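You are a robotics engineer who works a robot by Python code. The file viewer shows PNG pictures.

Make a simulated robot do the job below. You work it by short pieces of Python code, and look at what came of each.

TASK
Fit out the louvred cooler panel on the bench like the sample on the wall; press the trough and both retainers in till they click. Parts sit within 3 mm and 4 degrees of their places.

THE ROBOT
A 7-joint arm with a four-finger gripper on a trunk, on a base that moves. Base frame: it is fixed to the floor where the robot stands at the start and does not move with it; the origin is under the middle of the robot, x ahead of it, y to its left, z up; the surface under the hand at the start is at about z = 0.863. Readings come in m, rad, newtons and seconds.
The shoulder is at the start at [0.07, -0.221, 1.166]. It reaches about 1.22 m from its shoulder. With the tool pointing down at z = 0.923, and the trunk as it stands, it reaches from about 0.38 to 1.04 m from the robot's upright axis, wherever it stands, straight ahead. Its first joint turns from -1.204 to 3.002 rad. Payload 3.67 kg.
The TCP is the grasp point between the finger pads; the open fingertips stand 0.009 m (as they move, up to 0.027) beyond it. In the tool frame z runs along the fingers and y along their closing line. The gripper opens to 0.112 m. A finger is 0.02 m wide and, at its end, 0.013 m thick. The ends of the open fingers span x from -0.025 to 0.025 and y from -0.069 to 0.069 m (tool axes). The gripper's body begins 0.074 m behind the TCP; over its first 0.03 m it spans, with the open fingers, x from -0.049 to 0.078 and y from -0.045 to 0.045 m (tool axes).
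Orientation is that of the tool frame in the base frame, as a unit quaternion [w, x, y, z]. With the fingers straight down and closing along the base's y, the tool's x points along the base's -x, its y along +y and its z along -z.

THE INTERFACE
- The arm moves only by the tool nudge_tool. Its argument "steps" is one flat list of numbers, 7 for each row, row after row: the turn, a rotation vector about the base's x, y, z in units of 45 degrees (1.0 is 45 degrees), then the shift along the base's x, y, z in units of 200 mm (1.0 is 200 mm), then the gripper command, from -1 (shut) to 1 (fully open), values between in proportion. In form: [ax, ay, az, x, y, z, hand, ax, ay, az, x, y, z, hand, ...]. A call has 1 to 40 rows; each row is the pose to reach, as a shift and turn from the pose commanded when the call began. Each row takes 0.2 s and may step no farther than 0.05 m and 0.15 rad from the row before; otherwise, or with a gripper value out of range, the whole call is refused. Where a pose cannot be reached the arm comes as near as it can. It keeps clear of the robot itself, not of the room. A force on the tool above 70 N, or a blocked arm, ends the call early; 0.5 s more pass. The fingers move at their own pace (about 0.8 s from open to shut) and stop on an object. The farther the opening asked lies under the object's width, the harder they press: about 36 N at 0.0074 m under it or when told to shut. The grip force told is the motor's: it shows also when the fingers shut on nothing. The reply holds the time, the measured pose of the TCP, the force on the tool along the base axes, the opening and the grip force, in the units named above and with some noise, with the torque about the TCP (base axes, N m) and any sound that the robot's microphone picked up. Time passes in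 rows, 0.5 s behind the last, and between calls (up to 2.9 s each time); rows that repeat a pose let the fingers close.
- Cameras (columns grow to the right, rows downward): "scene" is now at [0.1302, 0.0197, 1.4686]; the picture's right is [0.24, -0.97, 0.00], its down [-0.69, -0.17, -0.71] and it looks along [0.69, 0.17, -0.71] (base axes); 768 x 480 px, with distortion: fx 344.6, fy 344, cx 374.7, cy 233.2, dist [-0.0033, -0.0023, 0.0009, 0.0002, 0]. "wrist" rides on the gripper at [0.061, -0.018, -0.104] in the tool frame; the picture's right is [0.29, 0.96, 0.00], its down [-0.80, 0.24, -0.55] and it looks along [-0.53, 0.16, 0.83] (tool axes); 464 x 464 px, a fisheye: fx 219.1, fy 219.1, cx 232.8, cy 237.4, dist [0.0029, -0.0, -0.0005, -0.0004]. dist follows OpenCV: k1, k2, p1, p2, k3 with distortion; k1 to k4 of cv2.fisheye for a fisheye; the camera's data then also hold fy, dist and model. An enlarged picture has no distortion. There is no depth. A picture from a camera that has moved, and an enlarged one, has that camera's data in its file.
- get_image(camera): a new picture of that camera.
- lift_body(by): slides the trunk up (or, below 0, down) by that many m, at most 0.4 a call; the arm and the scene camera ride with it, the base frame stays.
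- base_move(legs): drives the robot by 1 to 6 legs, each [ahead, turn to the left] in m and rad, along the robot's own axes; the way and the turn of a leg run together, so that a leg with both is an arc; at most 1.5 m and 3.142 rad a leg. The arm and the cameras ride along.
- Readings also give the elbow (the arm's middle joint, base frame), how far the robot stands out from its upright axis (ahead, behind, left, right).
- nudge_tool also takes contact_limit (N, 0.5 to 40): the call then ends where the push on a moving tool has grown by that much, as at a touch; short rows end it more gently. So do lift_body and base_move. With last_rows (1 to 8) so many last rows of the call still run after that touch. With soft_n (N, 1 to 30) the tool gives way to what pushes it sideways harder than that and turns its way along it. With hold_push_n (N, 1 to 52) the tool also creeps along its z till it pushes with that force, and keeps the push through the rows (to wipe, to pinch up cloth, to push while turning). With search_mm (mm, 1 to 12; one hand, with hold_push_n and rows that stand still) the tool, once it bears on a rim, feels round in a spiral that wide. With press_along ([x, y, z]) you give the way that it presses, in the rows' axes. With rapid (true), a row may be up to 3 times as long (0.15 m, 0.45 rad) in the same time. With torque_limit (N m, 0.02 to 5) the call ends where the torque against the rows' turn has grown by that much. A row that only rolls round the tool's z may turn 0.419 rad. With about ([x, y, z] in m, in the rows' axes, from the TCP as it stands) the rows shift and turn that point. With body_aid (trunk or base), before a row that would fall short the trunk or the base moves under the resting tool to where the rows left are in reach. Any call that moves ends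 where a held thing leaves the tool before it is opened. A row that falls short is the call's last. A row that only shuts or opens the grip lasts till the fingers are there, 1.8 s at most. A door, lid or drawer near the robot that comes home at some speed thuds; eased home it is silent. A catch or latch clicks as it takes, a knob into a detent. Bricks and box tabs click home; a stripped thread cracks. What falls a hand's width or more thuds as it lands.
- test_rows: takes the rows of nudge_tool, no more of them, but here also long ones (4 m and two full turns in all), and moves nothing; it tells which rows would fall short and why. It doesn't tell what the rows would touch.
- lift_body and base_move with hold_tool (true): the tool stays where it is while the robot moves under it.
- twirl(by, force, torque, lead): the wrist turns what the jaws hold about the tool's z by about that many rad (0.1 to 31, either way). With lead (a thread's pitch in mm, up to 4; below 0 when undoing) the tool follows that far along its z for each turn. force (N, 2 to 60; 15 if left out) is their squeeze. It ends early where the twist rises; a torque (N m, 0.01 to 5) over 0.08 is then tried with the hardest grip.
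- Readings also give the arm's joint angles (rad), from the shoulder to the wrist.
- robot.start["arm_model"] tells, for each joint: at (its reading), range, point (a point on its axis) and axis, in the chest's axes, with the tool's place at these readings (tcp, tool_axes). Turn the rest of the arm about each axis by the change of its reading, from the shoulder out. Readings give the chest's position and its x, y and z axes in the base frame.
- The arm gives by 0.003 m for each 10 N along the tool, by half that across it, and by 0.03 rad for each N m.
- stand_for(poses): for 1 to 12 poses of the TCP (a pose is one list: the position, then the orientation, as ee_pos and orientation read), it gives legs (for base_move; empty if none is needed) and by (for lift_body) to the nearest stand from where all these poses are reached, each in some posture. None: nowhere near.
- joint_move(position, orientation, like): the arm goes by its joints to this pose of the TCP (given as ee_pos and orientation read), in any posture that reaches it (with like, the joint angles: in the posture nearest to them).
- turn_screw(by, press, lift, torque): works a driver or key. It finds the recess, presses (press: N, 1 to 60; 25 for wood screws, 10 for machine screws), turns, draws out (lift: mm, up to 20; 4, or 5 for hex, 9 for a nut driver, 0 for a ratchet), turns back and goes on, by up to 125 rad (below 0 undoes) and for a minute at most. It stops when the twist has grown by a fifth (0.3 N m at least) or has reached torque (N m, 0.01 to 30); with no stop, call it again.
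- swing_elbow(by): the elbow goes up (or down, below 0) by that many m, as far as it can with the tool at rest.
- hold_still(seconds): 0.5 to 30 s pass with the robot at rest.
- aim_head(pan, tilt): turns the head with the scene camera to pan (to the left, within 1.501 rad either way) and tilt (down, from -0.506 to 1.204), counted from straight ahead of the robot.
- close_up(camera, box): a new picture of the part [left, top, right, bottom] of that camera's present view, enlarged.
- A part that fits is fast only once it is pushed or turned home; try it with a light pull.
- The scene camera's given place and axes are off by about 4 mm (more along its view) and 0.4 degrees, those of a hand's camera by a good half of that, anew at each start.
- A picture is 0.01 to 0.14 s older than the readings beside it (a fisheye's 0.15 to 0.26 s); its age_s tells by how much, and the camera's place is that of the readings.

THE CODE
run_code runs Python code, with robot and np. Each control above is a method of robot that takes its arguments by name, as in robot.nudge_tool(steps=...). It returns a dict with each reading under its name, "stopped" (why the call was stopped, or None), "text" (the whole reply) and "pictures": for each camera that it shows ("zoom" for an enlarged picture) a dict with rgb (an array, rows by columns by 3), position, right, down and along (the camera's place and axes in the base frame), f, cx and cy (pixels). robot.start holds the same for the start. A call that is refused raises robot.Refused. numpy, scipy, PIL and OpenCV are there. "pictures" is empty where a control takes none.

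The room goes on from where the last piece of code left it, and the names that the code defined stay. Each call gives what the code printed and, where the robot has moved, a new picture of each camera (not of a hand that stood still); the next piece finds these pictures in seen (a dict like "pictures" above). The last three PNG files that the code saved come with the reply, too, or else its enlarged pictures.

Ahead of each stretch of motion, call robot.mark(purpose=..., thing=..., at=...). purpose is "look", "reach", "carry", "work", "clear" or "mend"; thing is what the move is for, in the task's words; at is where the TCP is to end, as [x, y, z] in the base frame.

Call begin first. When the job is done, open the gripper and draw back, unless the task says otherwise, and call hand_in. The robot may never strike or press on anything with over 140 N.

Request:
begin()

```text
The code runs in /workdir/runs/start0.
time_s: 0.0
ee_pos: [0.2202, 0.3834, 1.1648]
orientation: [0.001, 0.001, 1.0, 0.0]
force: [0.5, 0.5, 0.4]
torque: [-0.01, -0.02, -0.01]
gripper_width: 0.1121
grasp_force: 0.1
joint angles: [2.101, -0.328, 1.798, 1.854, 2.061, 1.47, -0.925]
elbow: [0.4821, -0.0209, 1.4143]
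trunk travel left (down, up): [-0.614, 0.226]
robot x, y, heading: [0.0027, 0.0018, 0.004]
stands out: [0.579, 0.28, 0.461, 0.306]
chest position: [0.0002, -0.0003, 1.1666]
chest axes: [[1.0, 0.0, -0.0001], [0.0, 1.0, 0.0], [0.0001, 0.0, 1.0]]
head pan, tilt: [0.241, 0.787]
at 0 s; pictures: scene, wrist
```

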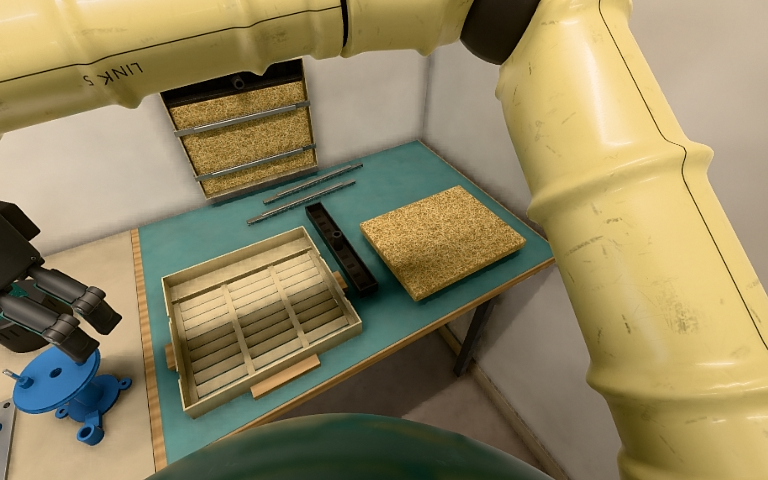

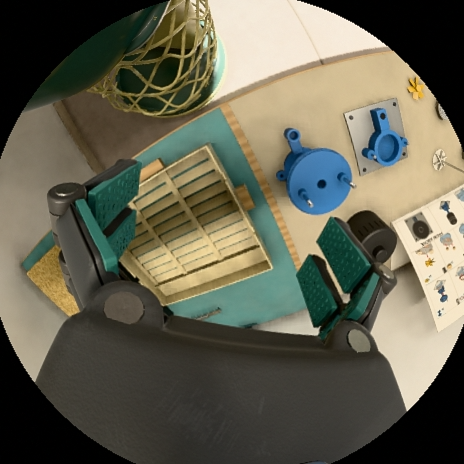

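```python
import pprint
s=robot.start
for k,v in s.items():
    if k!='pictures': print(k, v)
for c,p in s['pictures'].items():
    print(c,{k:v for k,v in p.items() if k!='rgb'})
from PIL import Image
def save(p,name):
    Image.fromarray(np.asarray(p['rgb']).astype(np.uint8)).save(name)
Z={}
for n,b in [('sample',[150,50,330,215]),('panel',[150,215,380,425]),('parts',[235,150,395,305])]:
    r=robot.close_up(camera='scene',box=b)
    Z[n]=r['pictures']['zoom']; save(Z[n],n+'.png')
    print({k:v for k,v in Z[n].items() if k!='rgb'}, Z[n]['rgb'].shape)
```

```text
stopped None
text time_s: 0.0
ee_pos: [0.2202, 0.3834, 1.1648]
orientation: [0.001, 0.001, 1.0, 0.0]
force: [0.5, 0.5, 0.4]
torque: [-0.01, -0.02, -0.01]
gripper_width: 0.1121
grasp_force: 0.1
joint angles: [2.101, -0.328, 1.798, 1.854, 2.061, 1.47, -0.925]
elbow: [0.4821, -0.0209, 1.4143]
trunk travel left (down, up): [-0.614, 0.226]
robot x, y, heading: [0.0027, 0.0018, 0.004]
stands out: [0.579, 0.28, 0.461, 0.306]
chest position: [0.0002, -0.0003, 1.1666]
chest axes: [[1.0, 0.0, -0.0001], [0.0, 1.0, 0.0], [0.0001, 0.0, 1.0]]
head pan, tilt: [0.241, 0.787]
time_s 0.0
ee_pos [0.2202, 0.3834, 1.1648]
orientation [0.001, 0.001, 1.0, 0.0]
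force [0.5, 0.5, 0.4]
torque [-0.01, -0.02, -0.01]
gripper_width 0.1121
grasp_force 0.1
joint angles [2.101, -0.328, 1.798, 1.854, 2.061, 1.47, -0.925]
elbow [0.4821, -0.0209, 1.4143]
trunk travel left (down, up) [-0.614, 0.226]
robot x, y, heading [0.0027, 0.0018, 0.004]
stands out [0.579, 0.28, 0.461, 0.306]
chest position [0.0002, -0.0003, 1.1666]
chest axes [[1.0, 0.0, -0.0001], [0.0, 1.0, 0.0], [0.0001, 0.0, 1.0]]
head pan, tilt [0.241, 0.787]
arm_model {'at': [2.10173, -0.3276, 1.79821, 1.85424, 2.06141, 1.46957, -0.92502], 'range': [[-1.15192, 2.96706], [-0.40143, 2.56563], [-2.56563, 2.56563], [0.03491, 2.51327], [-2.86234, 2.86234], [-2.00713, 2.00713], [-3.00197, 3.00197]], 'point': [[0.0698, -0.1362, 0.0001], [0.0698, -0.2215, 0.0001], [0.1972, -0.1713, 0.0749], [0.4803, -0.0205, 0.2508], [0.4133, 0.1224, 0.2526], [0.2183, 0.3821, 0.22], [0.2183, 0.3822, 0.165]], 'axis': [[0.0, -1.0, 0.0], [0.5065, 0.0, -0.8623], [0.8164, 0.3218, 0.4795], [-0.4309, -0.2135, 0.8768], [-0.5975, 0.7956, -0.0999], [-0.7995, -0.6006, -0.0017], [0.0007, 0.0019, -1.0]], 'slides': [False, False, False, False, False, False, False], 'tcp': [0.2184, 0.3826, -0.0015], 'tool_axes': [[-1.0, 0.0015, -0.0007], [0.0015, 1.0, 0.0019], [0.0007, 0.0019, -1.0]]}
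scene {'position': array([0.1302, 0.0197, 1.4686]), 'right': array([ 0.2379, -0.9713,  0.    ]), 'down': array([-0.6877, -0.1684, -0.7062]), 'along': array([ 0.6859,  0.168 , -0.708 ]), 'f': 344.6, 'cx': 374.7, 'cy': 233.2, 'fy': 344.0, 'dist': array([-0.0033, -0.0023,  0.0009,  0.0002,  0.    ]), 'model': 'radial', 'age_s': 0.029}
wrist {'position': array([0.1586, 0.3643, 1.2667]), 'right': array([-0.2866,  0.958 ,  0.0029]), 'down': array([0.7982, 0.2371, 0.5538]), 'along': array([ 0.5299,  0.1609, -0.8327]), 'f': 219.1, 'cx': 232.8, 'cy': 237.4, 'fy': 219.1, 'dist': array([ 0.0029, -0.    , -0.0005, -0.0004]), 'model': 'fisheye', 'age_s': 0.233}
{'position': array([0.1302, 0.0197, 1.4686]), 'right': array([ 0.2379, -0.9713,  0.    ]), 'down': array([-0.6877, -0.1684, -0.7062]), 'along': array([ 0.6859,  0.168 , -0.708 ]), 'f': 994.4, 'cx': 774.4, 'cy': 532.6, 'age_s': 0.029} (480, 768, 3)
{'position': array([0.1302, 0.0197, 1.4686]), 'right': array([ 0.2379, -0.9713,  0.    ]), 'down': array([-0.6877, -0.1684, -0.7062]), 'along': array([ 0.6859,  0.168 , -0.708 ]), 'f': 784.0, 'cx': 634.4, 'cy': 41.9, 'age_s': 0.029} (480, 768, 3)
{'position': array([0.1302, 0.0197, 1.4686]), 'right': array([ 0.2379, -0.9713,  0.    ]), 'down': array([-0.6877, -0.1684, -0.7062]), 'along': array([ 0.6859,  0.168 , -0.708 ]), 'f': 1063.9, 'cx': 568.5, 'cy': 257.8, 'age_s': 0.029} (480, 768, 3)
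at 0 s; pictures: sample.png, panel.png, parts.png
```

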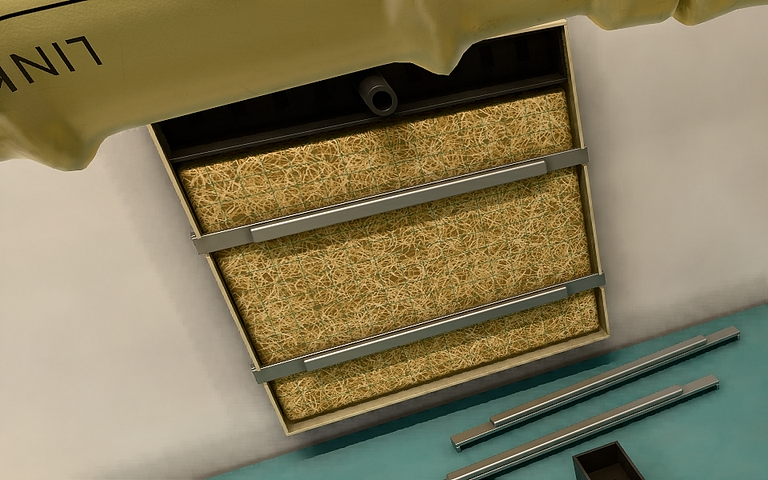

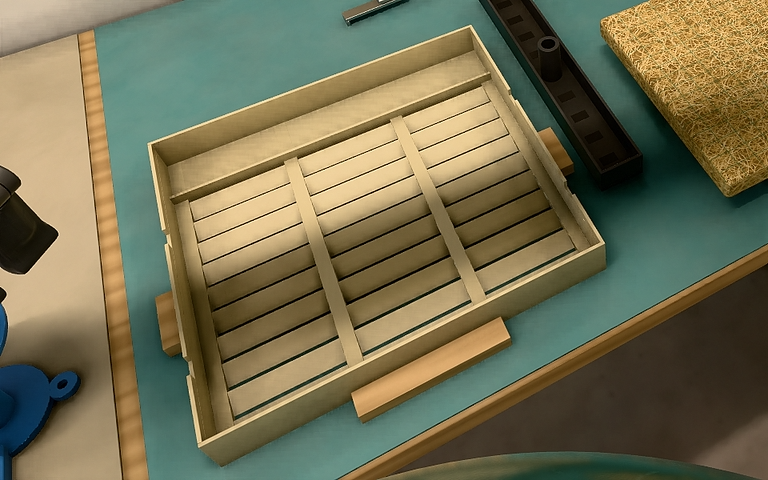

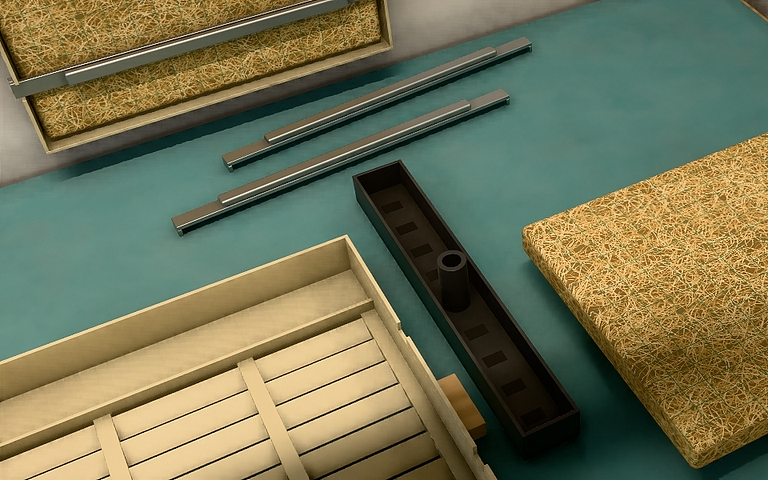

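```python
def zoom(n,b,cam='scene',gamma=None):
    r=robot.close_up(camera=cam,box=b)
    Z[n]=r['pictures']['zoom']
    im=np.asarray(Z[n]['rgb']).astype(float)
    if gamma: im=255*(im/255)**gamma
    Image.fromarray(im.astype(np.uint8)).save(n+'.png')
    print(n,{k:Z[n][k] for k in ['f','cx','cy']})
    return Z[n]
zoom('s_top',[190,50,318,130],gamma=0.5)
zoom('trough',[270,195,420,305],gamma=0.5)
zoom('ret',[240,155,370,235])
```

```text
s_top {'f': 2043.7, 'cx': 1102.1, 'cy': 1093.7}
trough {'f': 1500.3, 'cx': 513.3, 'cy': 166.8}
ret {'f': 2032.6, 'cx': 795.7, 'cy': 466.1}
at 0 s; pictures: s_top.png, trough.png, ret.png
```

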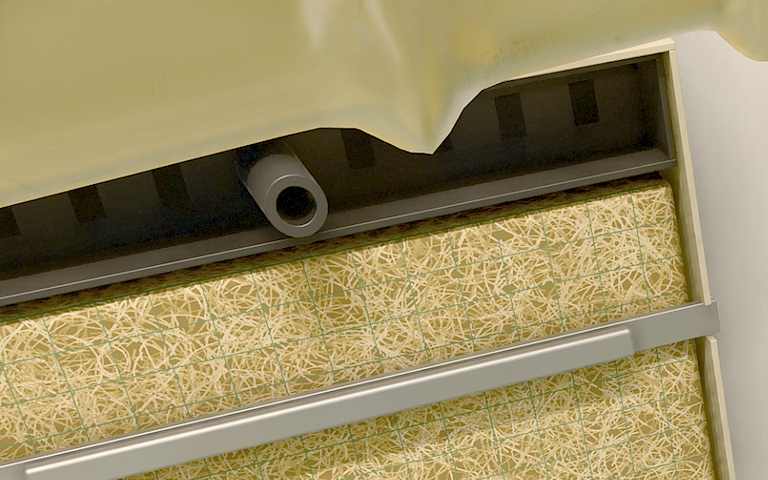

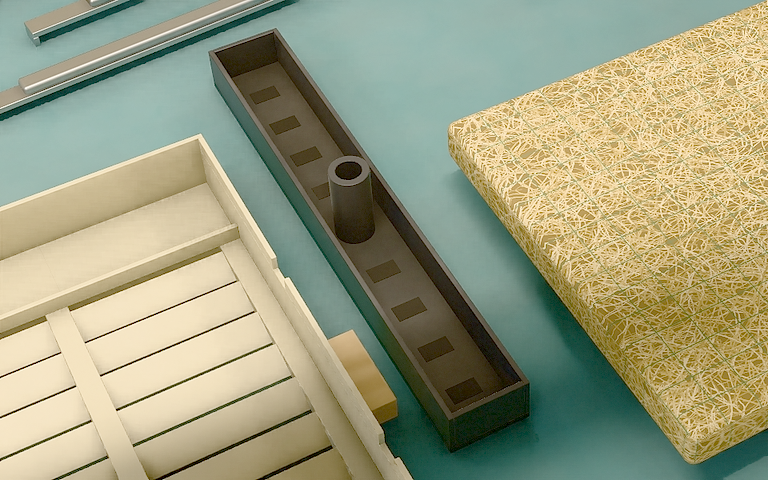

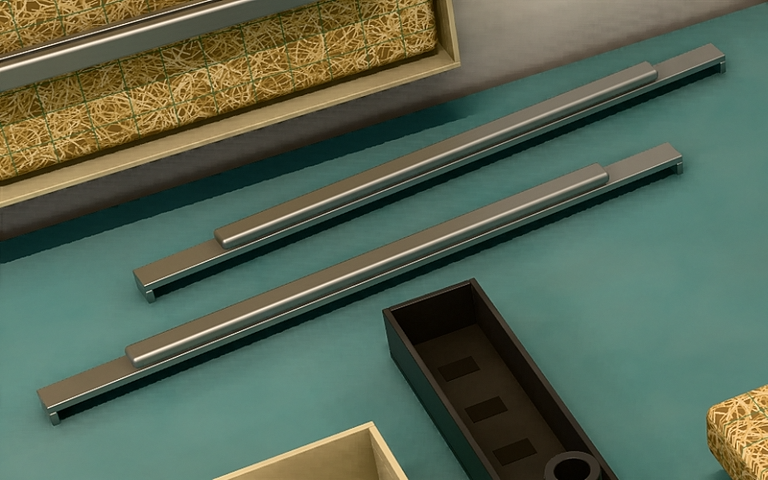

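```python
zoom('pl',[140,265,240,425])
zoom('pr',[280,220,380,345])
zoom('pad',[350,175,535,310])
```

```text
pl {'f': 1028.8, 'cx': 936.8, 'cy': -94.9}
pr {'f': 1321.7, 'cx': 555.4, 'cy': 50.6}
pad {'f': 1222.2, 'cx': 143.2, 'cy': 207.2}
at 0 s; pictures: pl.png, pr.png, pad.png
```

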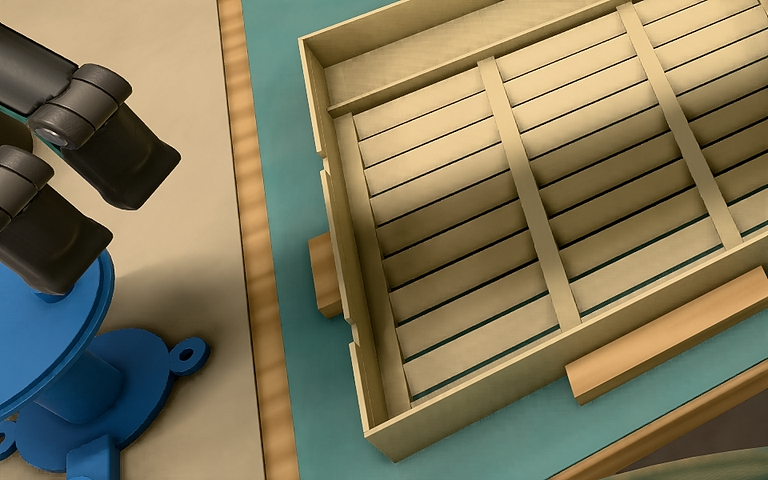

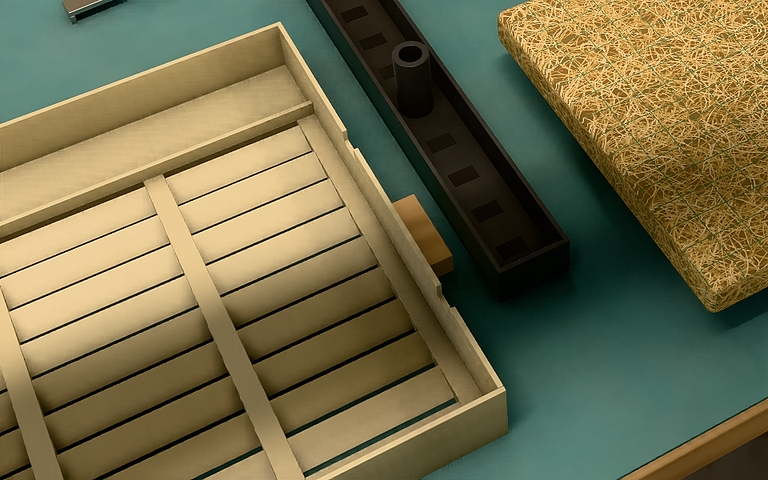

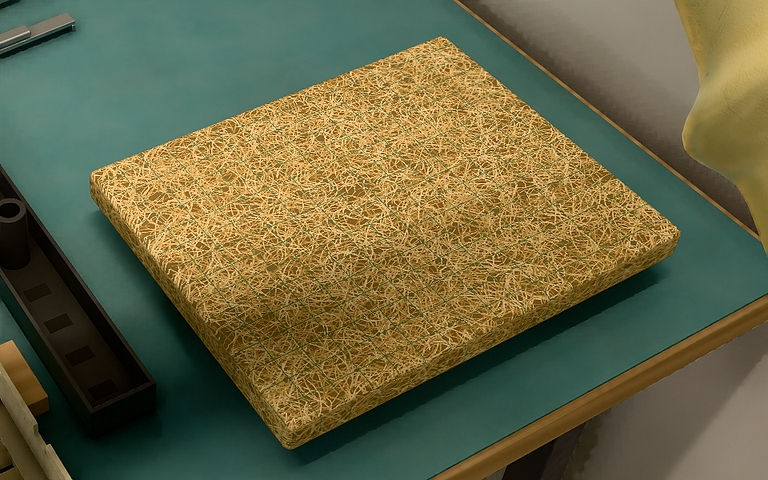

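```python
import cv2
np.set_printoptions(precision=4,suppress=True)
def ray(p,u,v):
    f=p['f']; fy=p.get('fy',f)
    if p.get('model')=='fisheye':
        K=np.array([[f,0,p['cx']],[0,fy,p['cy']],[0,0,1]])
        x=(u-p['cx'])/f; y=(v-p['cy'])/fy; td=np.hypot(x,y); t=td; k=p['dist']
        for _ in range(10): t=td/(1+k[0]*t**2+k[1]*t**4+k[2]*t**6+k[3]*t**8)
        d=np.array([np.sin(t)*x/td,np.sin(t)*y/td,np.cos(t)])
    elif p.get('model')=='radial':
        K=np.array([[f,0,p['cx']],[0,fy,p['cy']],[0,0,1]])
        xy=cv2.undistortPoints(np.array([[[u,v]]],float),K,np.array(p['dist']))[0,0]
        d=np.array([xy[0],xy[1],1])
    else: d=np.array([(u-p['cx'])/f,(v-p['cy'])/fy,1])
    w=d[0]*np.array(p['right'])+d[1]*np.array(p['down'])+d[2]*np.array(p['along'])
    return np.array(p['position']),w/np.linalg.norm(w)
def onz(p,u,v,z):
    o,d=ray(p,u,v); return o+d*(z-o[2])/d[2]
def proj(p,P):
    P=np.atleast_2d(P)-np.array(p['position'])
    x=P@np.array(p['right']);y=P@np.array(p['down']);z=P@np.array(p['along'])
    f=p['f']; fy=p.get('fy',f)
    if p.get('model')=='fisheye':
        r=np.hypot(x,y); t=np.arctan2(r,z); k=p['dist']
        td=t*(1+k[0]*t**2+k[1]*t**4+k[2]*t**6+k[3]*t**8)
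        a=td*x/r;b=td*y/r
    elif p.get('model')=='radial':
        a=x/z;b=y/z;k=p['dist'];r2=a*a+b*b;g=1+k[0]*r2+k[1]*r2*r2
        a,b=a*g+2*k[2]*a*b+k[3]*(r2+2*a*a), b*g+k[2]*(r2+2*b*b)+2*k[3]*a*b
    else: a=x/z;b=y/z
    return np.c_[f*a+p['cx'],fy*b+p['cy']]
def tri(*obs):
    A=np.zeros((3,3));b=np.zeros(3);rs=[]
    for p,u,v in obs:
        o,d=ray(p,u,v);M=np.eye(3)-np.outer(d,d);A+=M;b+=M@o;rs.append((o,M))
    X=np.linalg.solve(A,b)
    return X,[round(float(np.linalg.norm(M@(X-o))),4) for o,M in rs]
def height(p,base,top,z0):
    B=onz(p,*base,z0); o,d=ray(p,*top)
    t=((B-o)[:2]@d[:2])/(d[:2]@d[:2]); return B,o+t*d
z0=0.863
print('panel NR',height(Z['pr'],(508,430),(506,388),z0))
print('panel NL',height(Z['pl'],(394,463),(364,435),z0))
print('trough',height(Z['trough'],(450,452),(449,419),z0),height(Z['trough'],(529,415),(529,382),z0))
W=s['pictures']['wrist']
print('NL tri',tri((Z['pl'],364,435),(W,209,144)))
print('FL tri',tri((Z['pl'],298,38),(W,272,268)))
for z in (0.905,0.91):
    print([onz(Z['pl'],364,435,z),onz(Z['pl'],298,38,z),onz(Z['pr'],280,22,z),onz(Z['pr'],506,388,z)])
for z in (0.89,0.91,0.93):
    P=[onz(Z['pad'],*q,z) for q in [(89,173),(443,36),(682,230),(288,432)]]
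    print(z,P,[np.linalg.norm(P[i]-P[i-1]) for i in range(4)])
P=[onz(Z['trough'],*q,0.893) for q in [(208,52),(276,28),(529,382),(449,419)]];print(P,[np.linalg.norm(P[i]-P[i-1]) for i in range(4)])
zoom('w1',[20,130,290,330],cam='wrist')
zoom('padN',[390,255,470,310],gamma=0.6)
zoom('padL',[350,210,430,290],gamma=0.6)
```

```text
panel NR (array([0.4494, 0.1224, 0.863 ]), array([0.4494, 0.1224, 0.9032]))
panel NL (array([0.2343, 0.3467, 0.863 ]), array([0.2349, 0.3465, 0.9055]))
trough (array([0.5222, 0.1469, 0.863 ]), array([0.5223, 0.1466, 0.8899])) (array([0.5521, 0.1151, 0.863 ]), array([0.5521, 0.1153, 0.8897]))
NL tri (array([0.2295, 0.3449, 0.9075]), [0.0049, 0.0049])
FL tri (array([0.4413, 0.5405, 0.9104]), [0.0026, 0.0026])
[array([0.235 , 0.3468, 0.905 ]), array([0.4471, 0.5481, 0.905 ]), array([0.66 , 0.324, 0.905]), array([0.4484, 0.1221, 0.905 ])]
[array([0.234 , 0.3439, 0.91  ]), array([0.4443, 0.5434, 0.91  ]), array([0.6553, 0.3213, 0.91  ]), array([0.4455, 0.1211, 0.91  ])]
0.89 [array([0.7141, 0.2011, 0.89  ]), array([ 0.9287, -0.0246,  0.89  ]), array([ 0.7543, -0.1916,  0.89  ]), array([0.536 , 0.0349, 0.89  ])] [np.float64(0.2436977114099652), np.float64(0.3114542749280552), np.float64(0.2414025742987172), np.float64(0.3145876124938658)]
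0.91 [array([0.694 , 0.1948, 0.91  ]), array([ 0.9011, -0.0231,  0.91  ]), array([ 0.7328, -0.1843,  0.91  ]), array([0.5219, 0.0343, 0.91  ])] [np.float64(0.23527400897616074), np.float64(0.3006884859571581), np.float64(0.23305820602015795), np.float64(0.3037135159679804)]
0.93 [array([0.6738, 0.1886, 0.93  ]), array([ 0.8735, -0.0216,  0.93  ]), array([ 0.7112, -0.177 ,  0.93  ]), array([0.5079, 0.0338, 0.93  ])] [np.float64(0.22685030654235613), np.float64(0.2899226969862609), np.float64(0.22471383774159884), np.float64(0.2928394194420949)]
[array([0.7376, 0.3529, 0.893 ]), array([0.7678, 0.3217, 0.893 ]), array([0.5496, 0.1148, 0.893 ]), array([0.5202, 0.1459, 0.893 ])] [np.float64(0.30017265337231647), np.float64(0.04338476105783821), np.float64(0.30069199723397716), np.float64(0.04289770418489824)]
w1 {'f': 233.7, 'cx': 395.8, 'cy': 249.1}
padN {'f': 3003.0, 'cx': -98.3, 'cy': -190.2}
padL {'f': 2065.1, 'cx': 292.1, 'cy': 139.2}
at 0 s; pictures: w1.png, padN.png, padL.png
```

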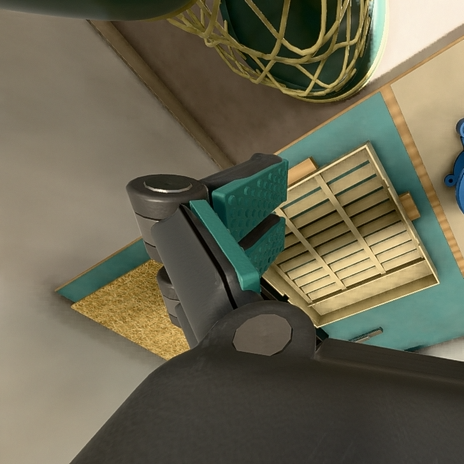

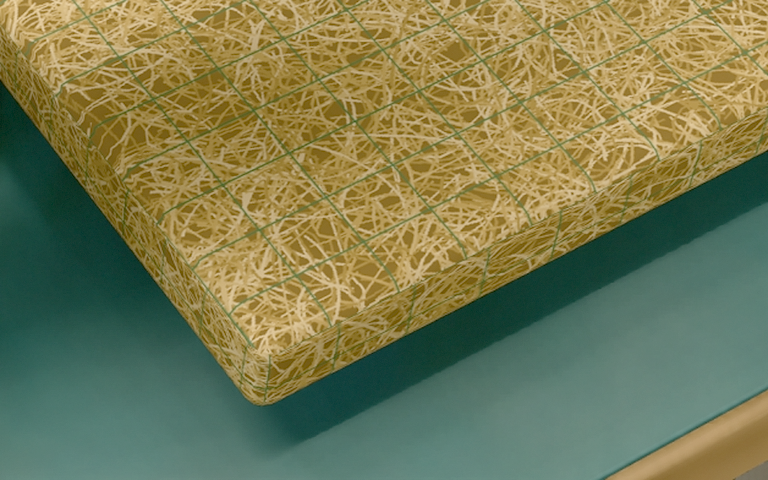

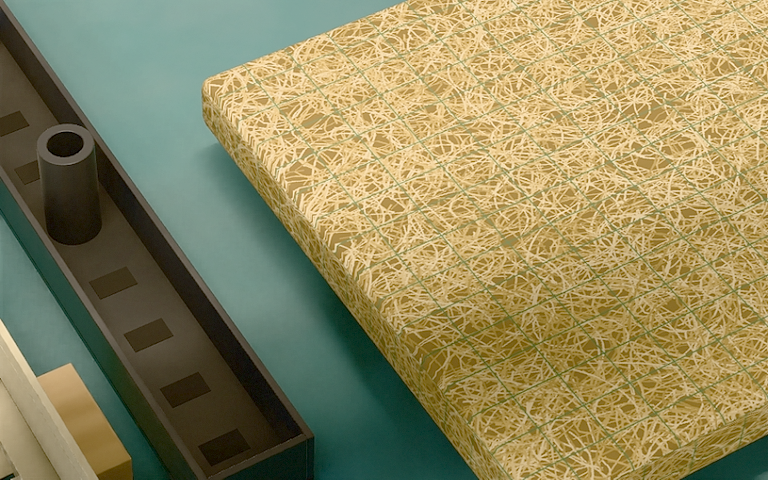

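```python
def z6(n,cx,cy,cam='scene',gamma=None):
    return zoom(n,[cx-64,cy-40,cx+64,cy+40],cam,gamma)
z6('cFL',185,300); z6('cFR',305,250); z6('cNR',335,310)
```

```text
cFL {'f': 2055.1, 'cx': 1517.8, 'cy': -159.4}
cFR {'f': 2063.0, 'cx': 801.7, 'cy': 139.6}
cNR {'f': 2063.0, 'cx': 621.9, 'cy': -220.4}
at 0 s; pictures: cFL.png, cFR.png, cNR.png
```

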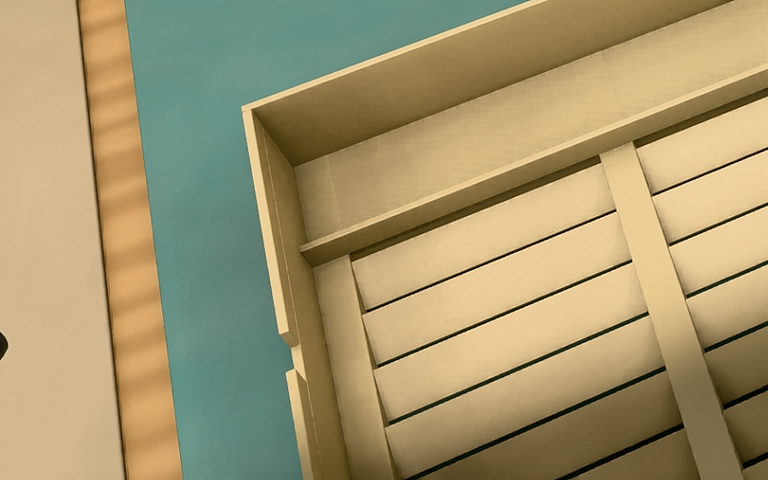

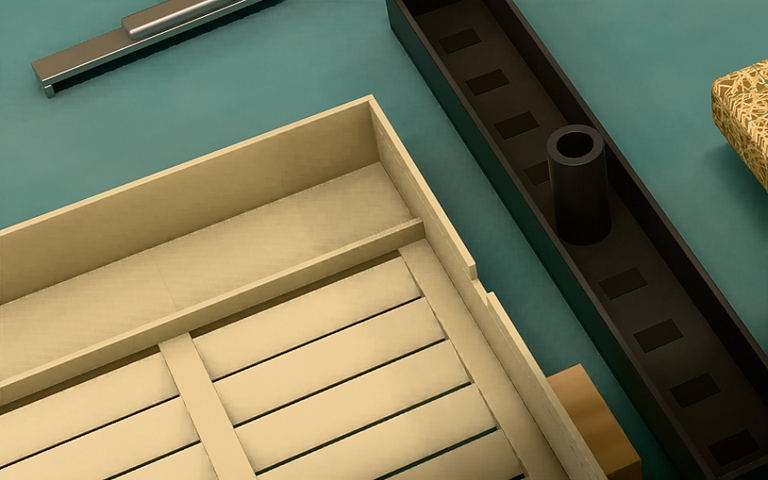

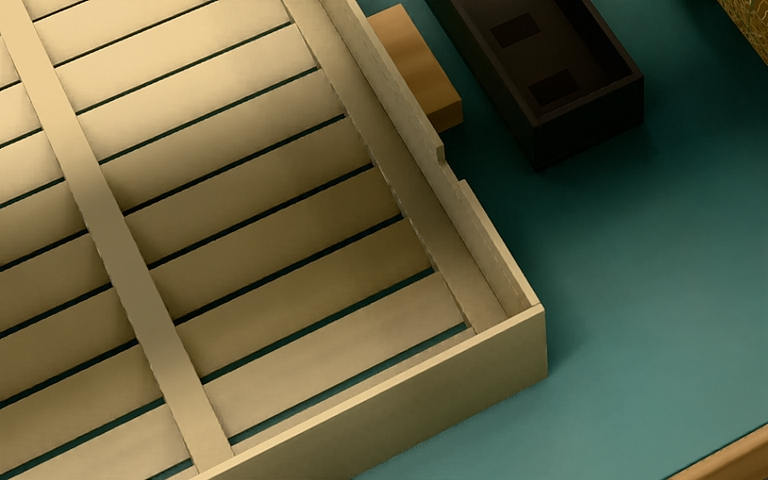

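```python
z6('cNL',195,388); z6('sL',205,160,gamma=0.7); z6('sR',290,130,gamma=0.7)
```

```text
cNL {'f': 2052.2, 'cx': 1457.3, 'cy': -684.7}
sL {'f': 2052.2, 'cx': 1397.3, 'cy': 678.5}
sR {'f': 2052.2, 'cx': 889.5, 'cy': 857.1}
at 0 s; pictures: cNL.png, sL.png, sR.png
```

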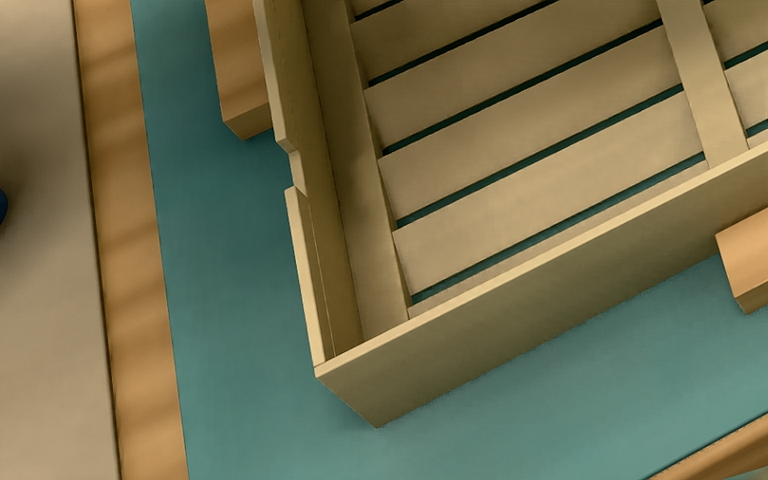

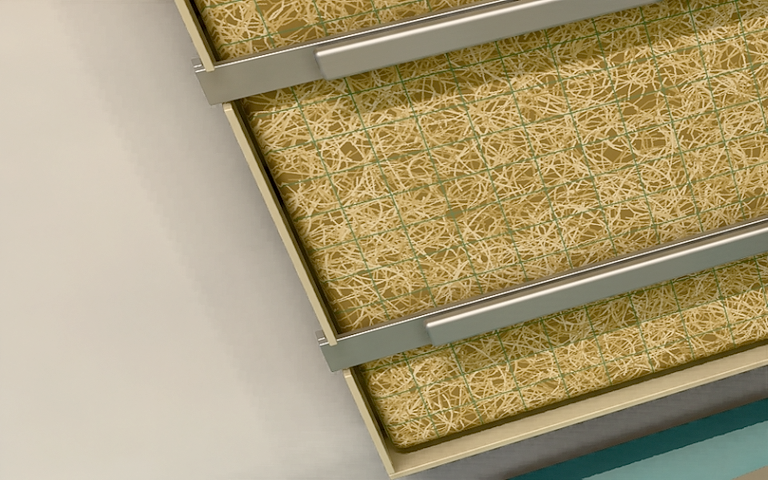

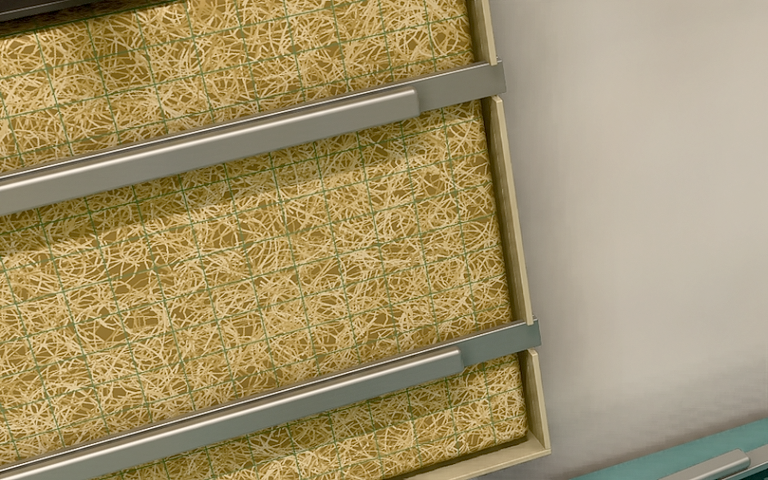

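```python
zt=0.905
C={'FL':onz(Z['cFL'],241,106,zt),'FR':onz(Z['cFR'],372,94.5,zt),'NR':onz(Z['cNR'],545,309,zt),'NL':onz(Z['cNL'],316,377,zt)}
print(C)
d1=(C['FL']-C['NL']+C['FR']-C['NR'])/2; d2=(C['FL']-C['FR']+C['NL']-C['NR'])/2
print(np.linalg.norm(d1),np.linalg.norm(d2),np.degrees(np.arctan2(d1[1],d1[0])),np.degrees(np.arctan2(d2[1],d2[0]))-90)
th=(np.arctan2(d1[1],d1[0])+np.arctan2(d2[1],d2[0])-np.pi/2)/2
U=np.array([np.cos(th),np.sin(th),0]);V=np.array([-np.sin(th),np.cos(th),0]);EZ=np.array([0,0,1.])
B=np.c_[U,V,EZ]
def toB(P): return np.asarray(P)@B
def frB(u,v,z): return B@np.array([u,v,z])
for k in C: print(k,toB(C[k]))
def onpl(p,u,v,ax,val):
    o,d=ray(p,u,v);o=toB(o);d=toB(d);return o+d*(val-o[ax])/d[ax]
def oz(n,u,v,z): return onpl(Z[n],u,v,2,z)
print('inner FL',oz('cFL',252,109,zt),'inner FR',oz('cFR',369,101,zt))
print('notch L far',oz('cFL',280,335,zt),oz('cFL',289,331,zt),oz('cFL',286,373,zt),oz('cFL',295,369,zt))
print('notch R far',oz('cFR',469,267,zt),oz('cFR',476,264,zt),oz('cFR',488,294,zt),oz('cFR',494,292,zt))
print('notch L near',oz('cNL',276,141,zt),oz('cNL',286,137,zt),oz('cNL',285,190,zt),oz('cNL',295,186,zt))
print('notch R near',oz('cNR',436,147,zt),oz('cNR',443,144,zt),oz('cNR',459,182,zt),oz('cNR',466,179,zt))
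vl=oz('cFL',252,109,zt)[1]; vr=oz('cFR',369,101,zt)[1]
print('left wall: floor far',onpl(Z['cFL'],294,166,1,vl),'div top far',onpl(Z['cFL'],300,246,1,vl),'div top near',onpl(Z['cFL'],302,251,1,vl),'div foot',onpl(Z['cFL'],313,267,1,vl),'notch bottom',onpl(Z['cFL'],300,345,1,vl),onpl(Z['cNL'],299,150,1,vl))
print('right wall: floor far',onpl(Z['cFR'],379,161,1,vr),'div top far',onpl(Z['cFR'],419,217,1,vr),onpl(Z['cFR'],422,221,1,vr),'div foot',onpl(Z['cFR'],425,238,1,vr))
print('trough',[oz('trough',*q,0.890) for q in [(208,52),(276,28),(529,382),(449,419)]])
tc=np.mean([oz('trough',*q,0.890) for q in [(208,52),(276,28),(529,382),(449,419)]],0);print(tc)
print('spigot top',onpl(Z['cFR'],575.5,144.5,0,tc[0]),onpl(Z['cFR'],546,146,0,tc[0]),onpl(Z['cFR'],605,143,0,tc[0]),'base',onpl(Z['cFR'],584,224,0,tc[0]))
print('slots',[oz('cFR',*q,0.866) for q in [(459,41),(487,81),(517,125),(623,284),(658,335),(695,389),(734,447)]])
for q in [((152,302),(151,290)),((724,72),(724,57)),((55,425),(48,409)),((682,172),(682,156))]:
    print([toB(x) for x in height(Z['ret'],*q,z0)])
print('retA',[oz('ret',*q,0.874) for q in [(37,391),(47,407),(682,154),(669,142)]])
print('retB',[oz('ret',*q,0.874) for q in [(133,271),(144,286),(725,55),(713,43)]])
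S0=s['pictures']['scene']
print('bench',[toB(onz(S0,*q,z0)) for q in [(419,139),(553,258),(260,418),(140,228)]])
print('pad',[oz('pad',*q,0.93) for q in [(89,173),(443,36),(682,230),(288,432)]])
print('padN',[toB(x) for x in height(Z['padN'],(266,358),(262,407),0.93)])
print('cleat',oz('panel',351,394,0.878),oz('panel',500,317,0.878),oz('panel',511,338,0.878))
print(toB(S0['position']))
```

```text
{'FL': array([0.447 , 0.5484, 0.905 ]), 'FR': array([0.6603, 0.3241, 0.905 ]), 'NR': array([0.4475, 0.1217, 0.905 ]), 'NL': array([0.2341, 0.3458, 0.905 ])}
0.2937903306444609 0.30947269112292747 43.55916695312938 43.574724537917206
FL [0.7019 0.0893 0.905 ]
FR [ 0.7018 -0.2203  0.905 ]
NR [ 0.4081 -0.2202  0.905 ]
NL [0.4079 0.0892 0.905 ]
inner FL [0.6986 0.0861 0.905 ] inner FR [ 0.6989 -0.2179  0.905 ]
notch L far [0.5986 0.0891 0.905 ] [0.5988 0.0865 0.905 ] [0.5833 0.0892 0.905 ] [0.5834 0.0866 0.905 ]
notch R far [ 0.5991 -0.2174  0.905 ] [ 0.5991 -0.2202  0.905 ] [ 0.5837 -0.2182  0.905 ] [ 0.5835 -0.2205  0.905 ]
notch L near [0.4781 0.0893 0.905 ] [0.4779 0.0868 0.905 ] [0.4625 0.0892 0.905 ] [0.4623 0.0866 0.905 ]
notch R near [ 0.4784 -0.2175  0.905 ] [ 0.4784 -0.22    0.905 ] [ 0.4626 -0.218   0.905 ] [ 0.4625 -0.2204  0.905 ]
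left wall: floor far [0.7    0.0861 0.8704] div top far [0.654  0.0861 0.88  ] div top near [0.6526 0.0861 0.8789] div foot [0.6519 0.0861 0.8702] notch bottom [0.5977 0.0861 0.898 ] [0.4767 0.0861 0.8982]
right wall: floor far [ 0.7029 -0.2179  0.8677] div top far [ 0.6572 -0.2179  0.877 ] [ 0.6539 -0.2179  0.8778] div foot [ 0.6543 -0.2179  0.8676]
trough [array([ 0.7811, -0.2536,  0.89  ]), array([ 0.7815, -0.2972,  0.89  ]), array([ 0.4793, -0.2968,  0.89  ]), array([ 0.4794, -0.2537,  0.89  ])]
[ 0.6304 -0.2753  0.89  ]
spigot top [ 0.6304 -0.2756  0.9117] [ 0.6304 -0.2637  0.9169] [ 0.6304 -0.2876  0.9065] base [ 0.6304 -0.2755  0.8672]
slots [array([ 0.7556, -0.2754,  0.866 ]), array([ 0.7264, -0.2757,  0.866 ]), array([ 0.6957, -0.2758,  0.866 ]), array([ 0.5955, -0.2753,  0.866 ]), array([ 0.5661, -0.2755,  0.866 ]), array([ 0.5365, -0.2757,  0.866 ]), array([ 0.5062, -0.2756,  0.866 ])]
[array([ 0.8705, -0.1728,  0.863 ]), array([ 0.8704, -0.1738,  0.8698])]
[array([ 0.9026, -0.4876,  0.863 ]), array([ 0.9025, -0.4878,  0.8722])]
[array([ 0.8118, -0.112 ,  0.863 ]), array([ 0.8118, -0.1116,  0.8727])]
[array([ 0.8371, -0.4287,  0.863 ]), array([ 0.8369, -0.4291,  0.8726])]
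retA [array([ 0.8238, -0.1104,  0.874 ]), array([ 0.8117, -0.1114,  0.874 ]), array([ 0.8367, -0.429 ,  0.874 ]), array([ 0.8486, -0.428 ,  0.874 ])]
retB [array([ 0.8823, -0.1701,  0.874 ]), array([ 0.8694, -0.1712,  0.874 ]), array([ 0.9015, -0.4879,  0.874 ]), array([ 0.9144, -0.4877,  0.874 ])]
bench [array([ 0.9523, -0.7337,  0.863 ]), array([ 0.3563, -0.694 ,  0.863 ]), array([ 0.3576, -0.0046,  0.863 ]), array([0.9435, 0.1296, 0.863 ])]
pad [array([ 0.6182, -0.3277,  0.93  ]), array([ 0.6181, -0.6177,  0.93  ]), array([ 0.3933, -0.6184,  0.93  ]), array([ 0.3913, -0.3256,  0.93  ])]
padN [array([ 0.3913, -0.3277,  0.93  ]), array([ 0.3908, -0.3283,  0.9116])]
cleat [ 0.4055 -0.0059  0.878 ] [ 0.406  -0.1241  0.878 ] [ 0.386  -0.1248  0.878 ]
[ 0.1079 -0.0755  1.4686]
at 0 s; pictures: none, as the robot has not moved
```

```python
from scipy.spatial.transform import Rotation as Rot, Slerp
def quat(R):
    q=Rot.from_matrix(R).as_quat(); return [float(q[3]),float(q[0]),float(q[1]),float(q[2])]
def Rq(q): return Rot.from_quat([q[1],q[2],q[3],q[0]]).as_matrix()
def Rxz(x,z):
    z=np.array(z,float);z/=np.linalg.norm(z);x=np.array(x,float);x-=z*(x@z);x/=np.linalg.norm(x)
    return np.c_[x,np.cross(z,x),z]
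def pose(P,R): return [float(a) for a in P]+quat(R)
def Rside(sgn,pitch=0):
    a=np.radians(pitch); return Rxz(sgn*V,U*np.cos(a)-EZ*np.sin(a))
for sg in (1,-1):
    ps=[pose(frB(0.41,-0.472,0.91),Rside(sg)),pose(frB(0.40,-0.066,0.925),Rside(sg,8))]
    for p in ps: print(sg,robot.stand_for(poses=[p])['text'])
    print(sg,'both',robot.stand_for(poses=ps)['text'])
    ps+=[pose(frB(0.892,-0.33,0.90),Rxz(sg*V,-EZ)),pose(frB(0.47,-0.066,0.93),Rxz(sg*V,-EZ)),pose(frB(0.677,-0.066,0.93),Rxz(-U,-EZ))]
    print(sg,'all',robot.stand_for(poses=ps)['text'])
zoom('fing',[0,200,160,380],gamma=0.6)
```

```text
1 legs: []
by: 0.0
1 legs: []
by: 0.1
1 both legs: []
by: 0.1
1 all legs: [[0.0, 0.464], [0.1677, 0.0], [0.0, -0.202]]
by: 0.1
-1 legs: []
by: 0.0
-1 legs: []
by: 0.1
-1 both legs: []
by: 0.1
-1 all legs: [[0.0, 0.464], [0.1677, 0.0], [0.0, -0.202]]
by: 0.1
fing {'f': 909.7, 'cx': 1067.1, 'cy': 89.5}
at 0 s; pictures: scene, wrist, fing.png
```

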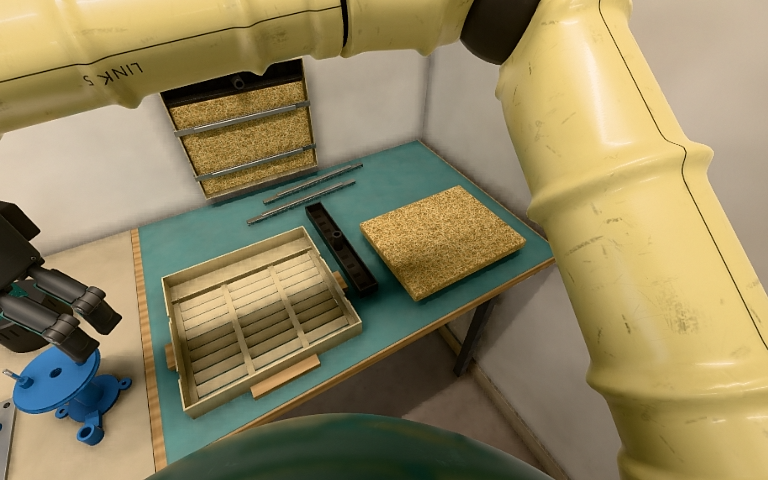

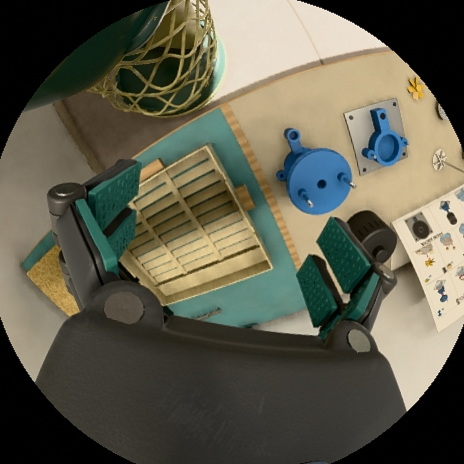

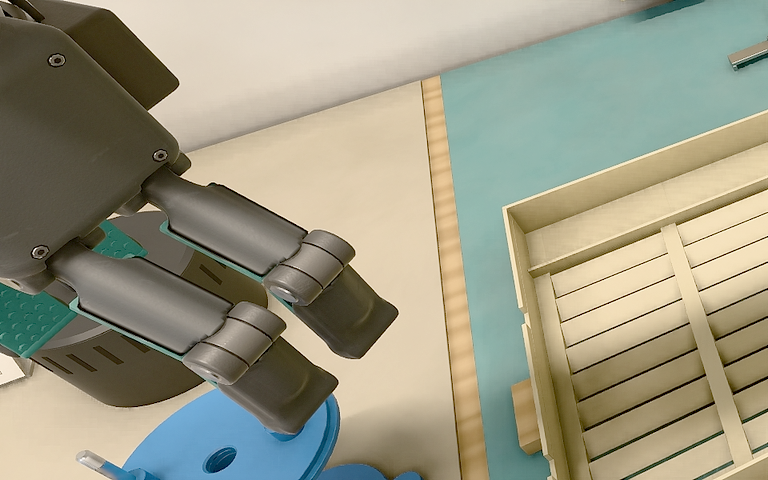

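```python
AM=s['arm_model']
def fk(q,chest=np.array([0.0002,-0.0003,1.1666])):
    R=np.eye(3);t=np.zeros(3);pts=[];axs=[]
    for i in range(7):
        p=R@np.array(AM['point'][i])+t;a=R@np.array(AM['axis'][i]);pts.append(p+chest);axs.append(a)
        Q=Rot.from_rotvec(a/np.linalg.norm(a)*(q[i]-AM['at'][i])).as_matrix()
        R=Q@R;t=Q@(t-p)+p
    return R@np.array(AM['tcp'])+t+chest,R@np.array(AM['tool_axes']).T,np.array(pts),np.array(axs)
cur={'P':np.array(s['ee_pos']),'R':Rq(s['orientation']),'g':1.0}
def gcmd(w): return float(np.clip(w/0.056-1,-1,1))
def row(P,R,g,ref=None):
    ref=ref or cur
    rv=Rot.from_matrix(R@ref['R'].T).as_rotvec()
    return [float(a) for a in np.r_[rv/(np.pi/4),(np.asarray(P)-ref['P'])/0.2,g]]
def test(wps):
    st=[]
    for P,R in wps: st+=row(P,R,cur['g'])
    try:
        r=robot.test_rows(steps=st); print(r['text']); return r
    except robot.Refused as e: print('refused',e)
Rd=lambda x:Rxz(x,-EZ)
r=test([(frB(0.63,-0.275,1.03),Rd(V)),(frB(0.63,-0.275,0.926),Rd(V)),(frB(0.63,-0.275,1.0),Rd(V)),(frB(0.677,-0.066,1.0),Rd(-U)),(frB(0.677,-0.066,0.93),Rd(-U))])
print(r.keys())
r=test([(frB(0.63,-0.275,1.03),Rd(-V)),(frB(0.63,-0.275,0.926),Rd(-V)),(frB(0.63,-0.275,1.0),Rd(-V)),(frB(0.677,-0.066,1.0),Rd(-U)),(frB(0.677,-0.066,0.93),Rd(-U))])
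for sg in (1,-1):
    print('pad',sg)
    r=test([(frB(0.677,-0.066,1.0),Rd(-U)),(frB(0.5,-0.3,1.08),Rside(sg,60)),(frB(0.33,-0.472,0.95),Rside(sg,5)),(frB(0.41,-0.472,0.91),Rside(sg)),(frB(0.41,-0.472,0.97),Rside(sg)),(frB(0.41,-0.27,0.97),Rside(sg)),(frB(0.41,-0.166,0.97),Rside(sg)),(frB(0.40,-0.066,0.97),Rside(sg)),(frB(0.40,-0.066,0.925),Rside(sg,8))])
print(toB(cur['P']),toB(cur['R'][:,0]))
```

```text
every row is in reach
dict_keys(['stopped', 'text', 'every row is in reach', 'pictures'])
would fall short: row 1, 2, 3, 4 (row 1: joint 7 at its end (1 is at the shoulder); short by 0.135 m and 0.663 rad; another posture of the arm reaches the last pose; with body_aid the robot looks for a place from which the rows are in reach)
pad 1
would fall short: row 3, 4, 6, 7, 8, 9 (row 3: joint 4 at its end (1 is at the shoulder); short by 0.147 m and 0.524 rad; the last pose is in reach with the trunk moved by 0.1 m; with body_aid the robot looks for a place from which the rows are in reach)
pad -1
would fall short: row 2, 3, 4, 6, 7, 8, 9 (row 2: joint 7 at its end (1 is at the shoulder); short by 0.105 m and 0.576 rad; the last pose is in reach with the trunk moved by 0.1 m; with body_aid the robot looks for a place from which the rows are in reach)
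[0.4238 0.126  1.1648] [-0.7232  0.6906 -0.002 ]
at 0 s; pictures: scene, wrist
```

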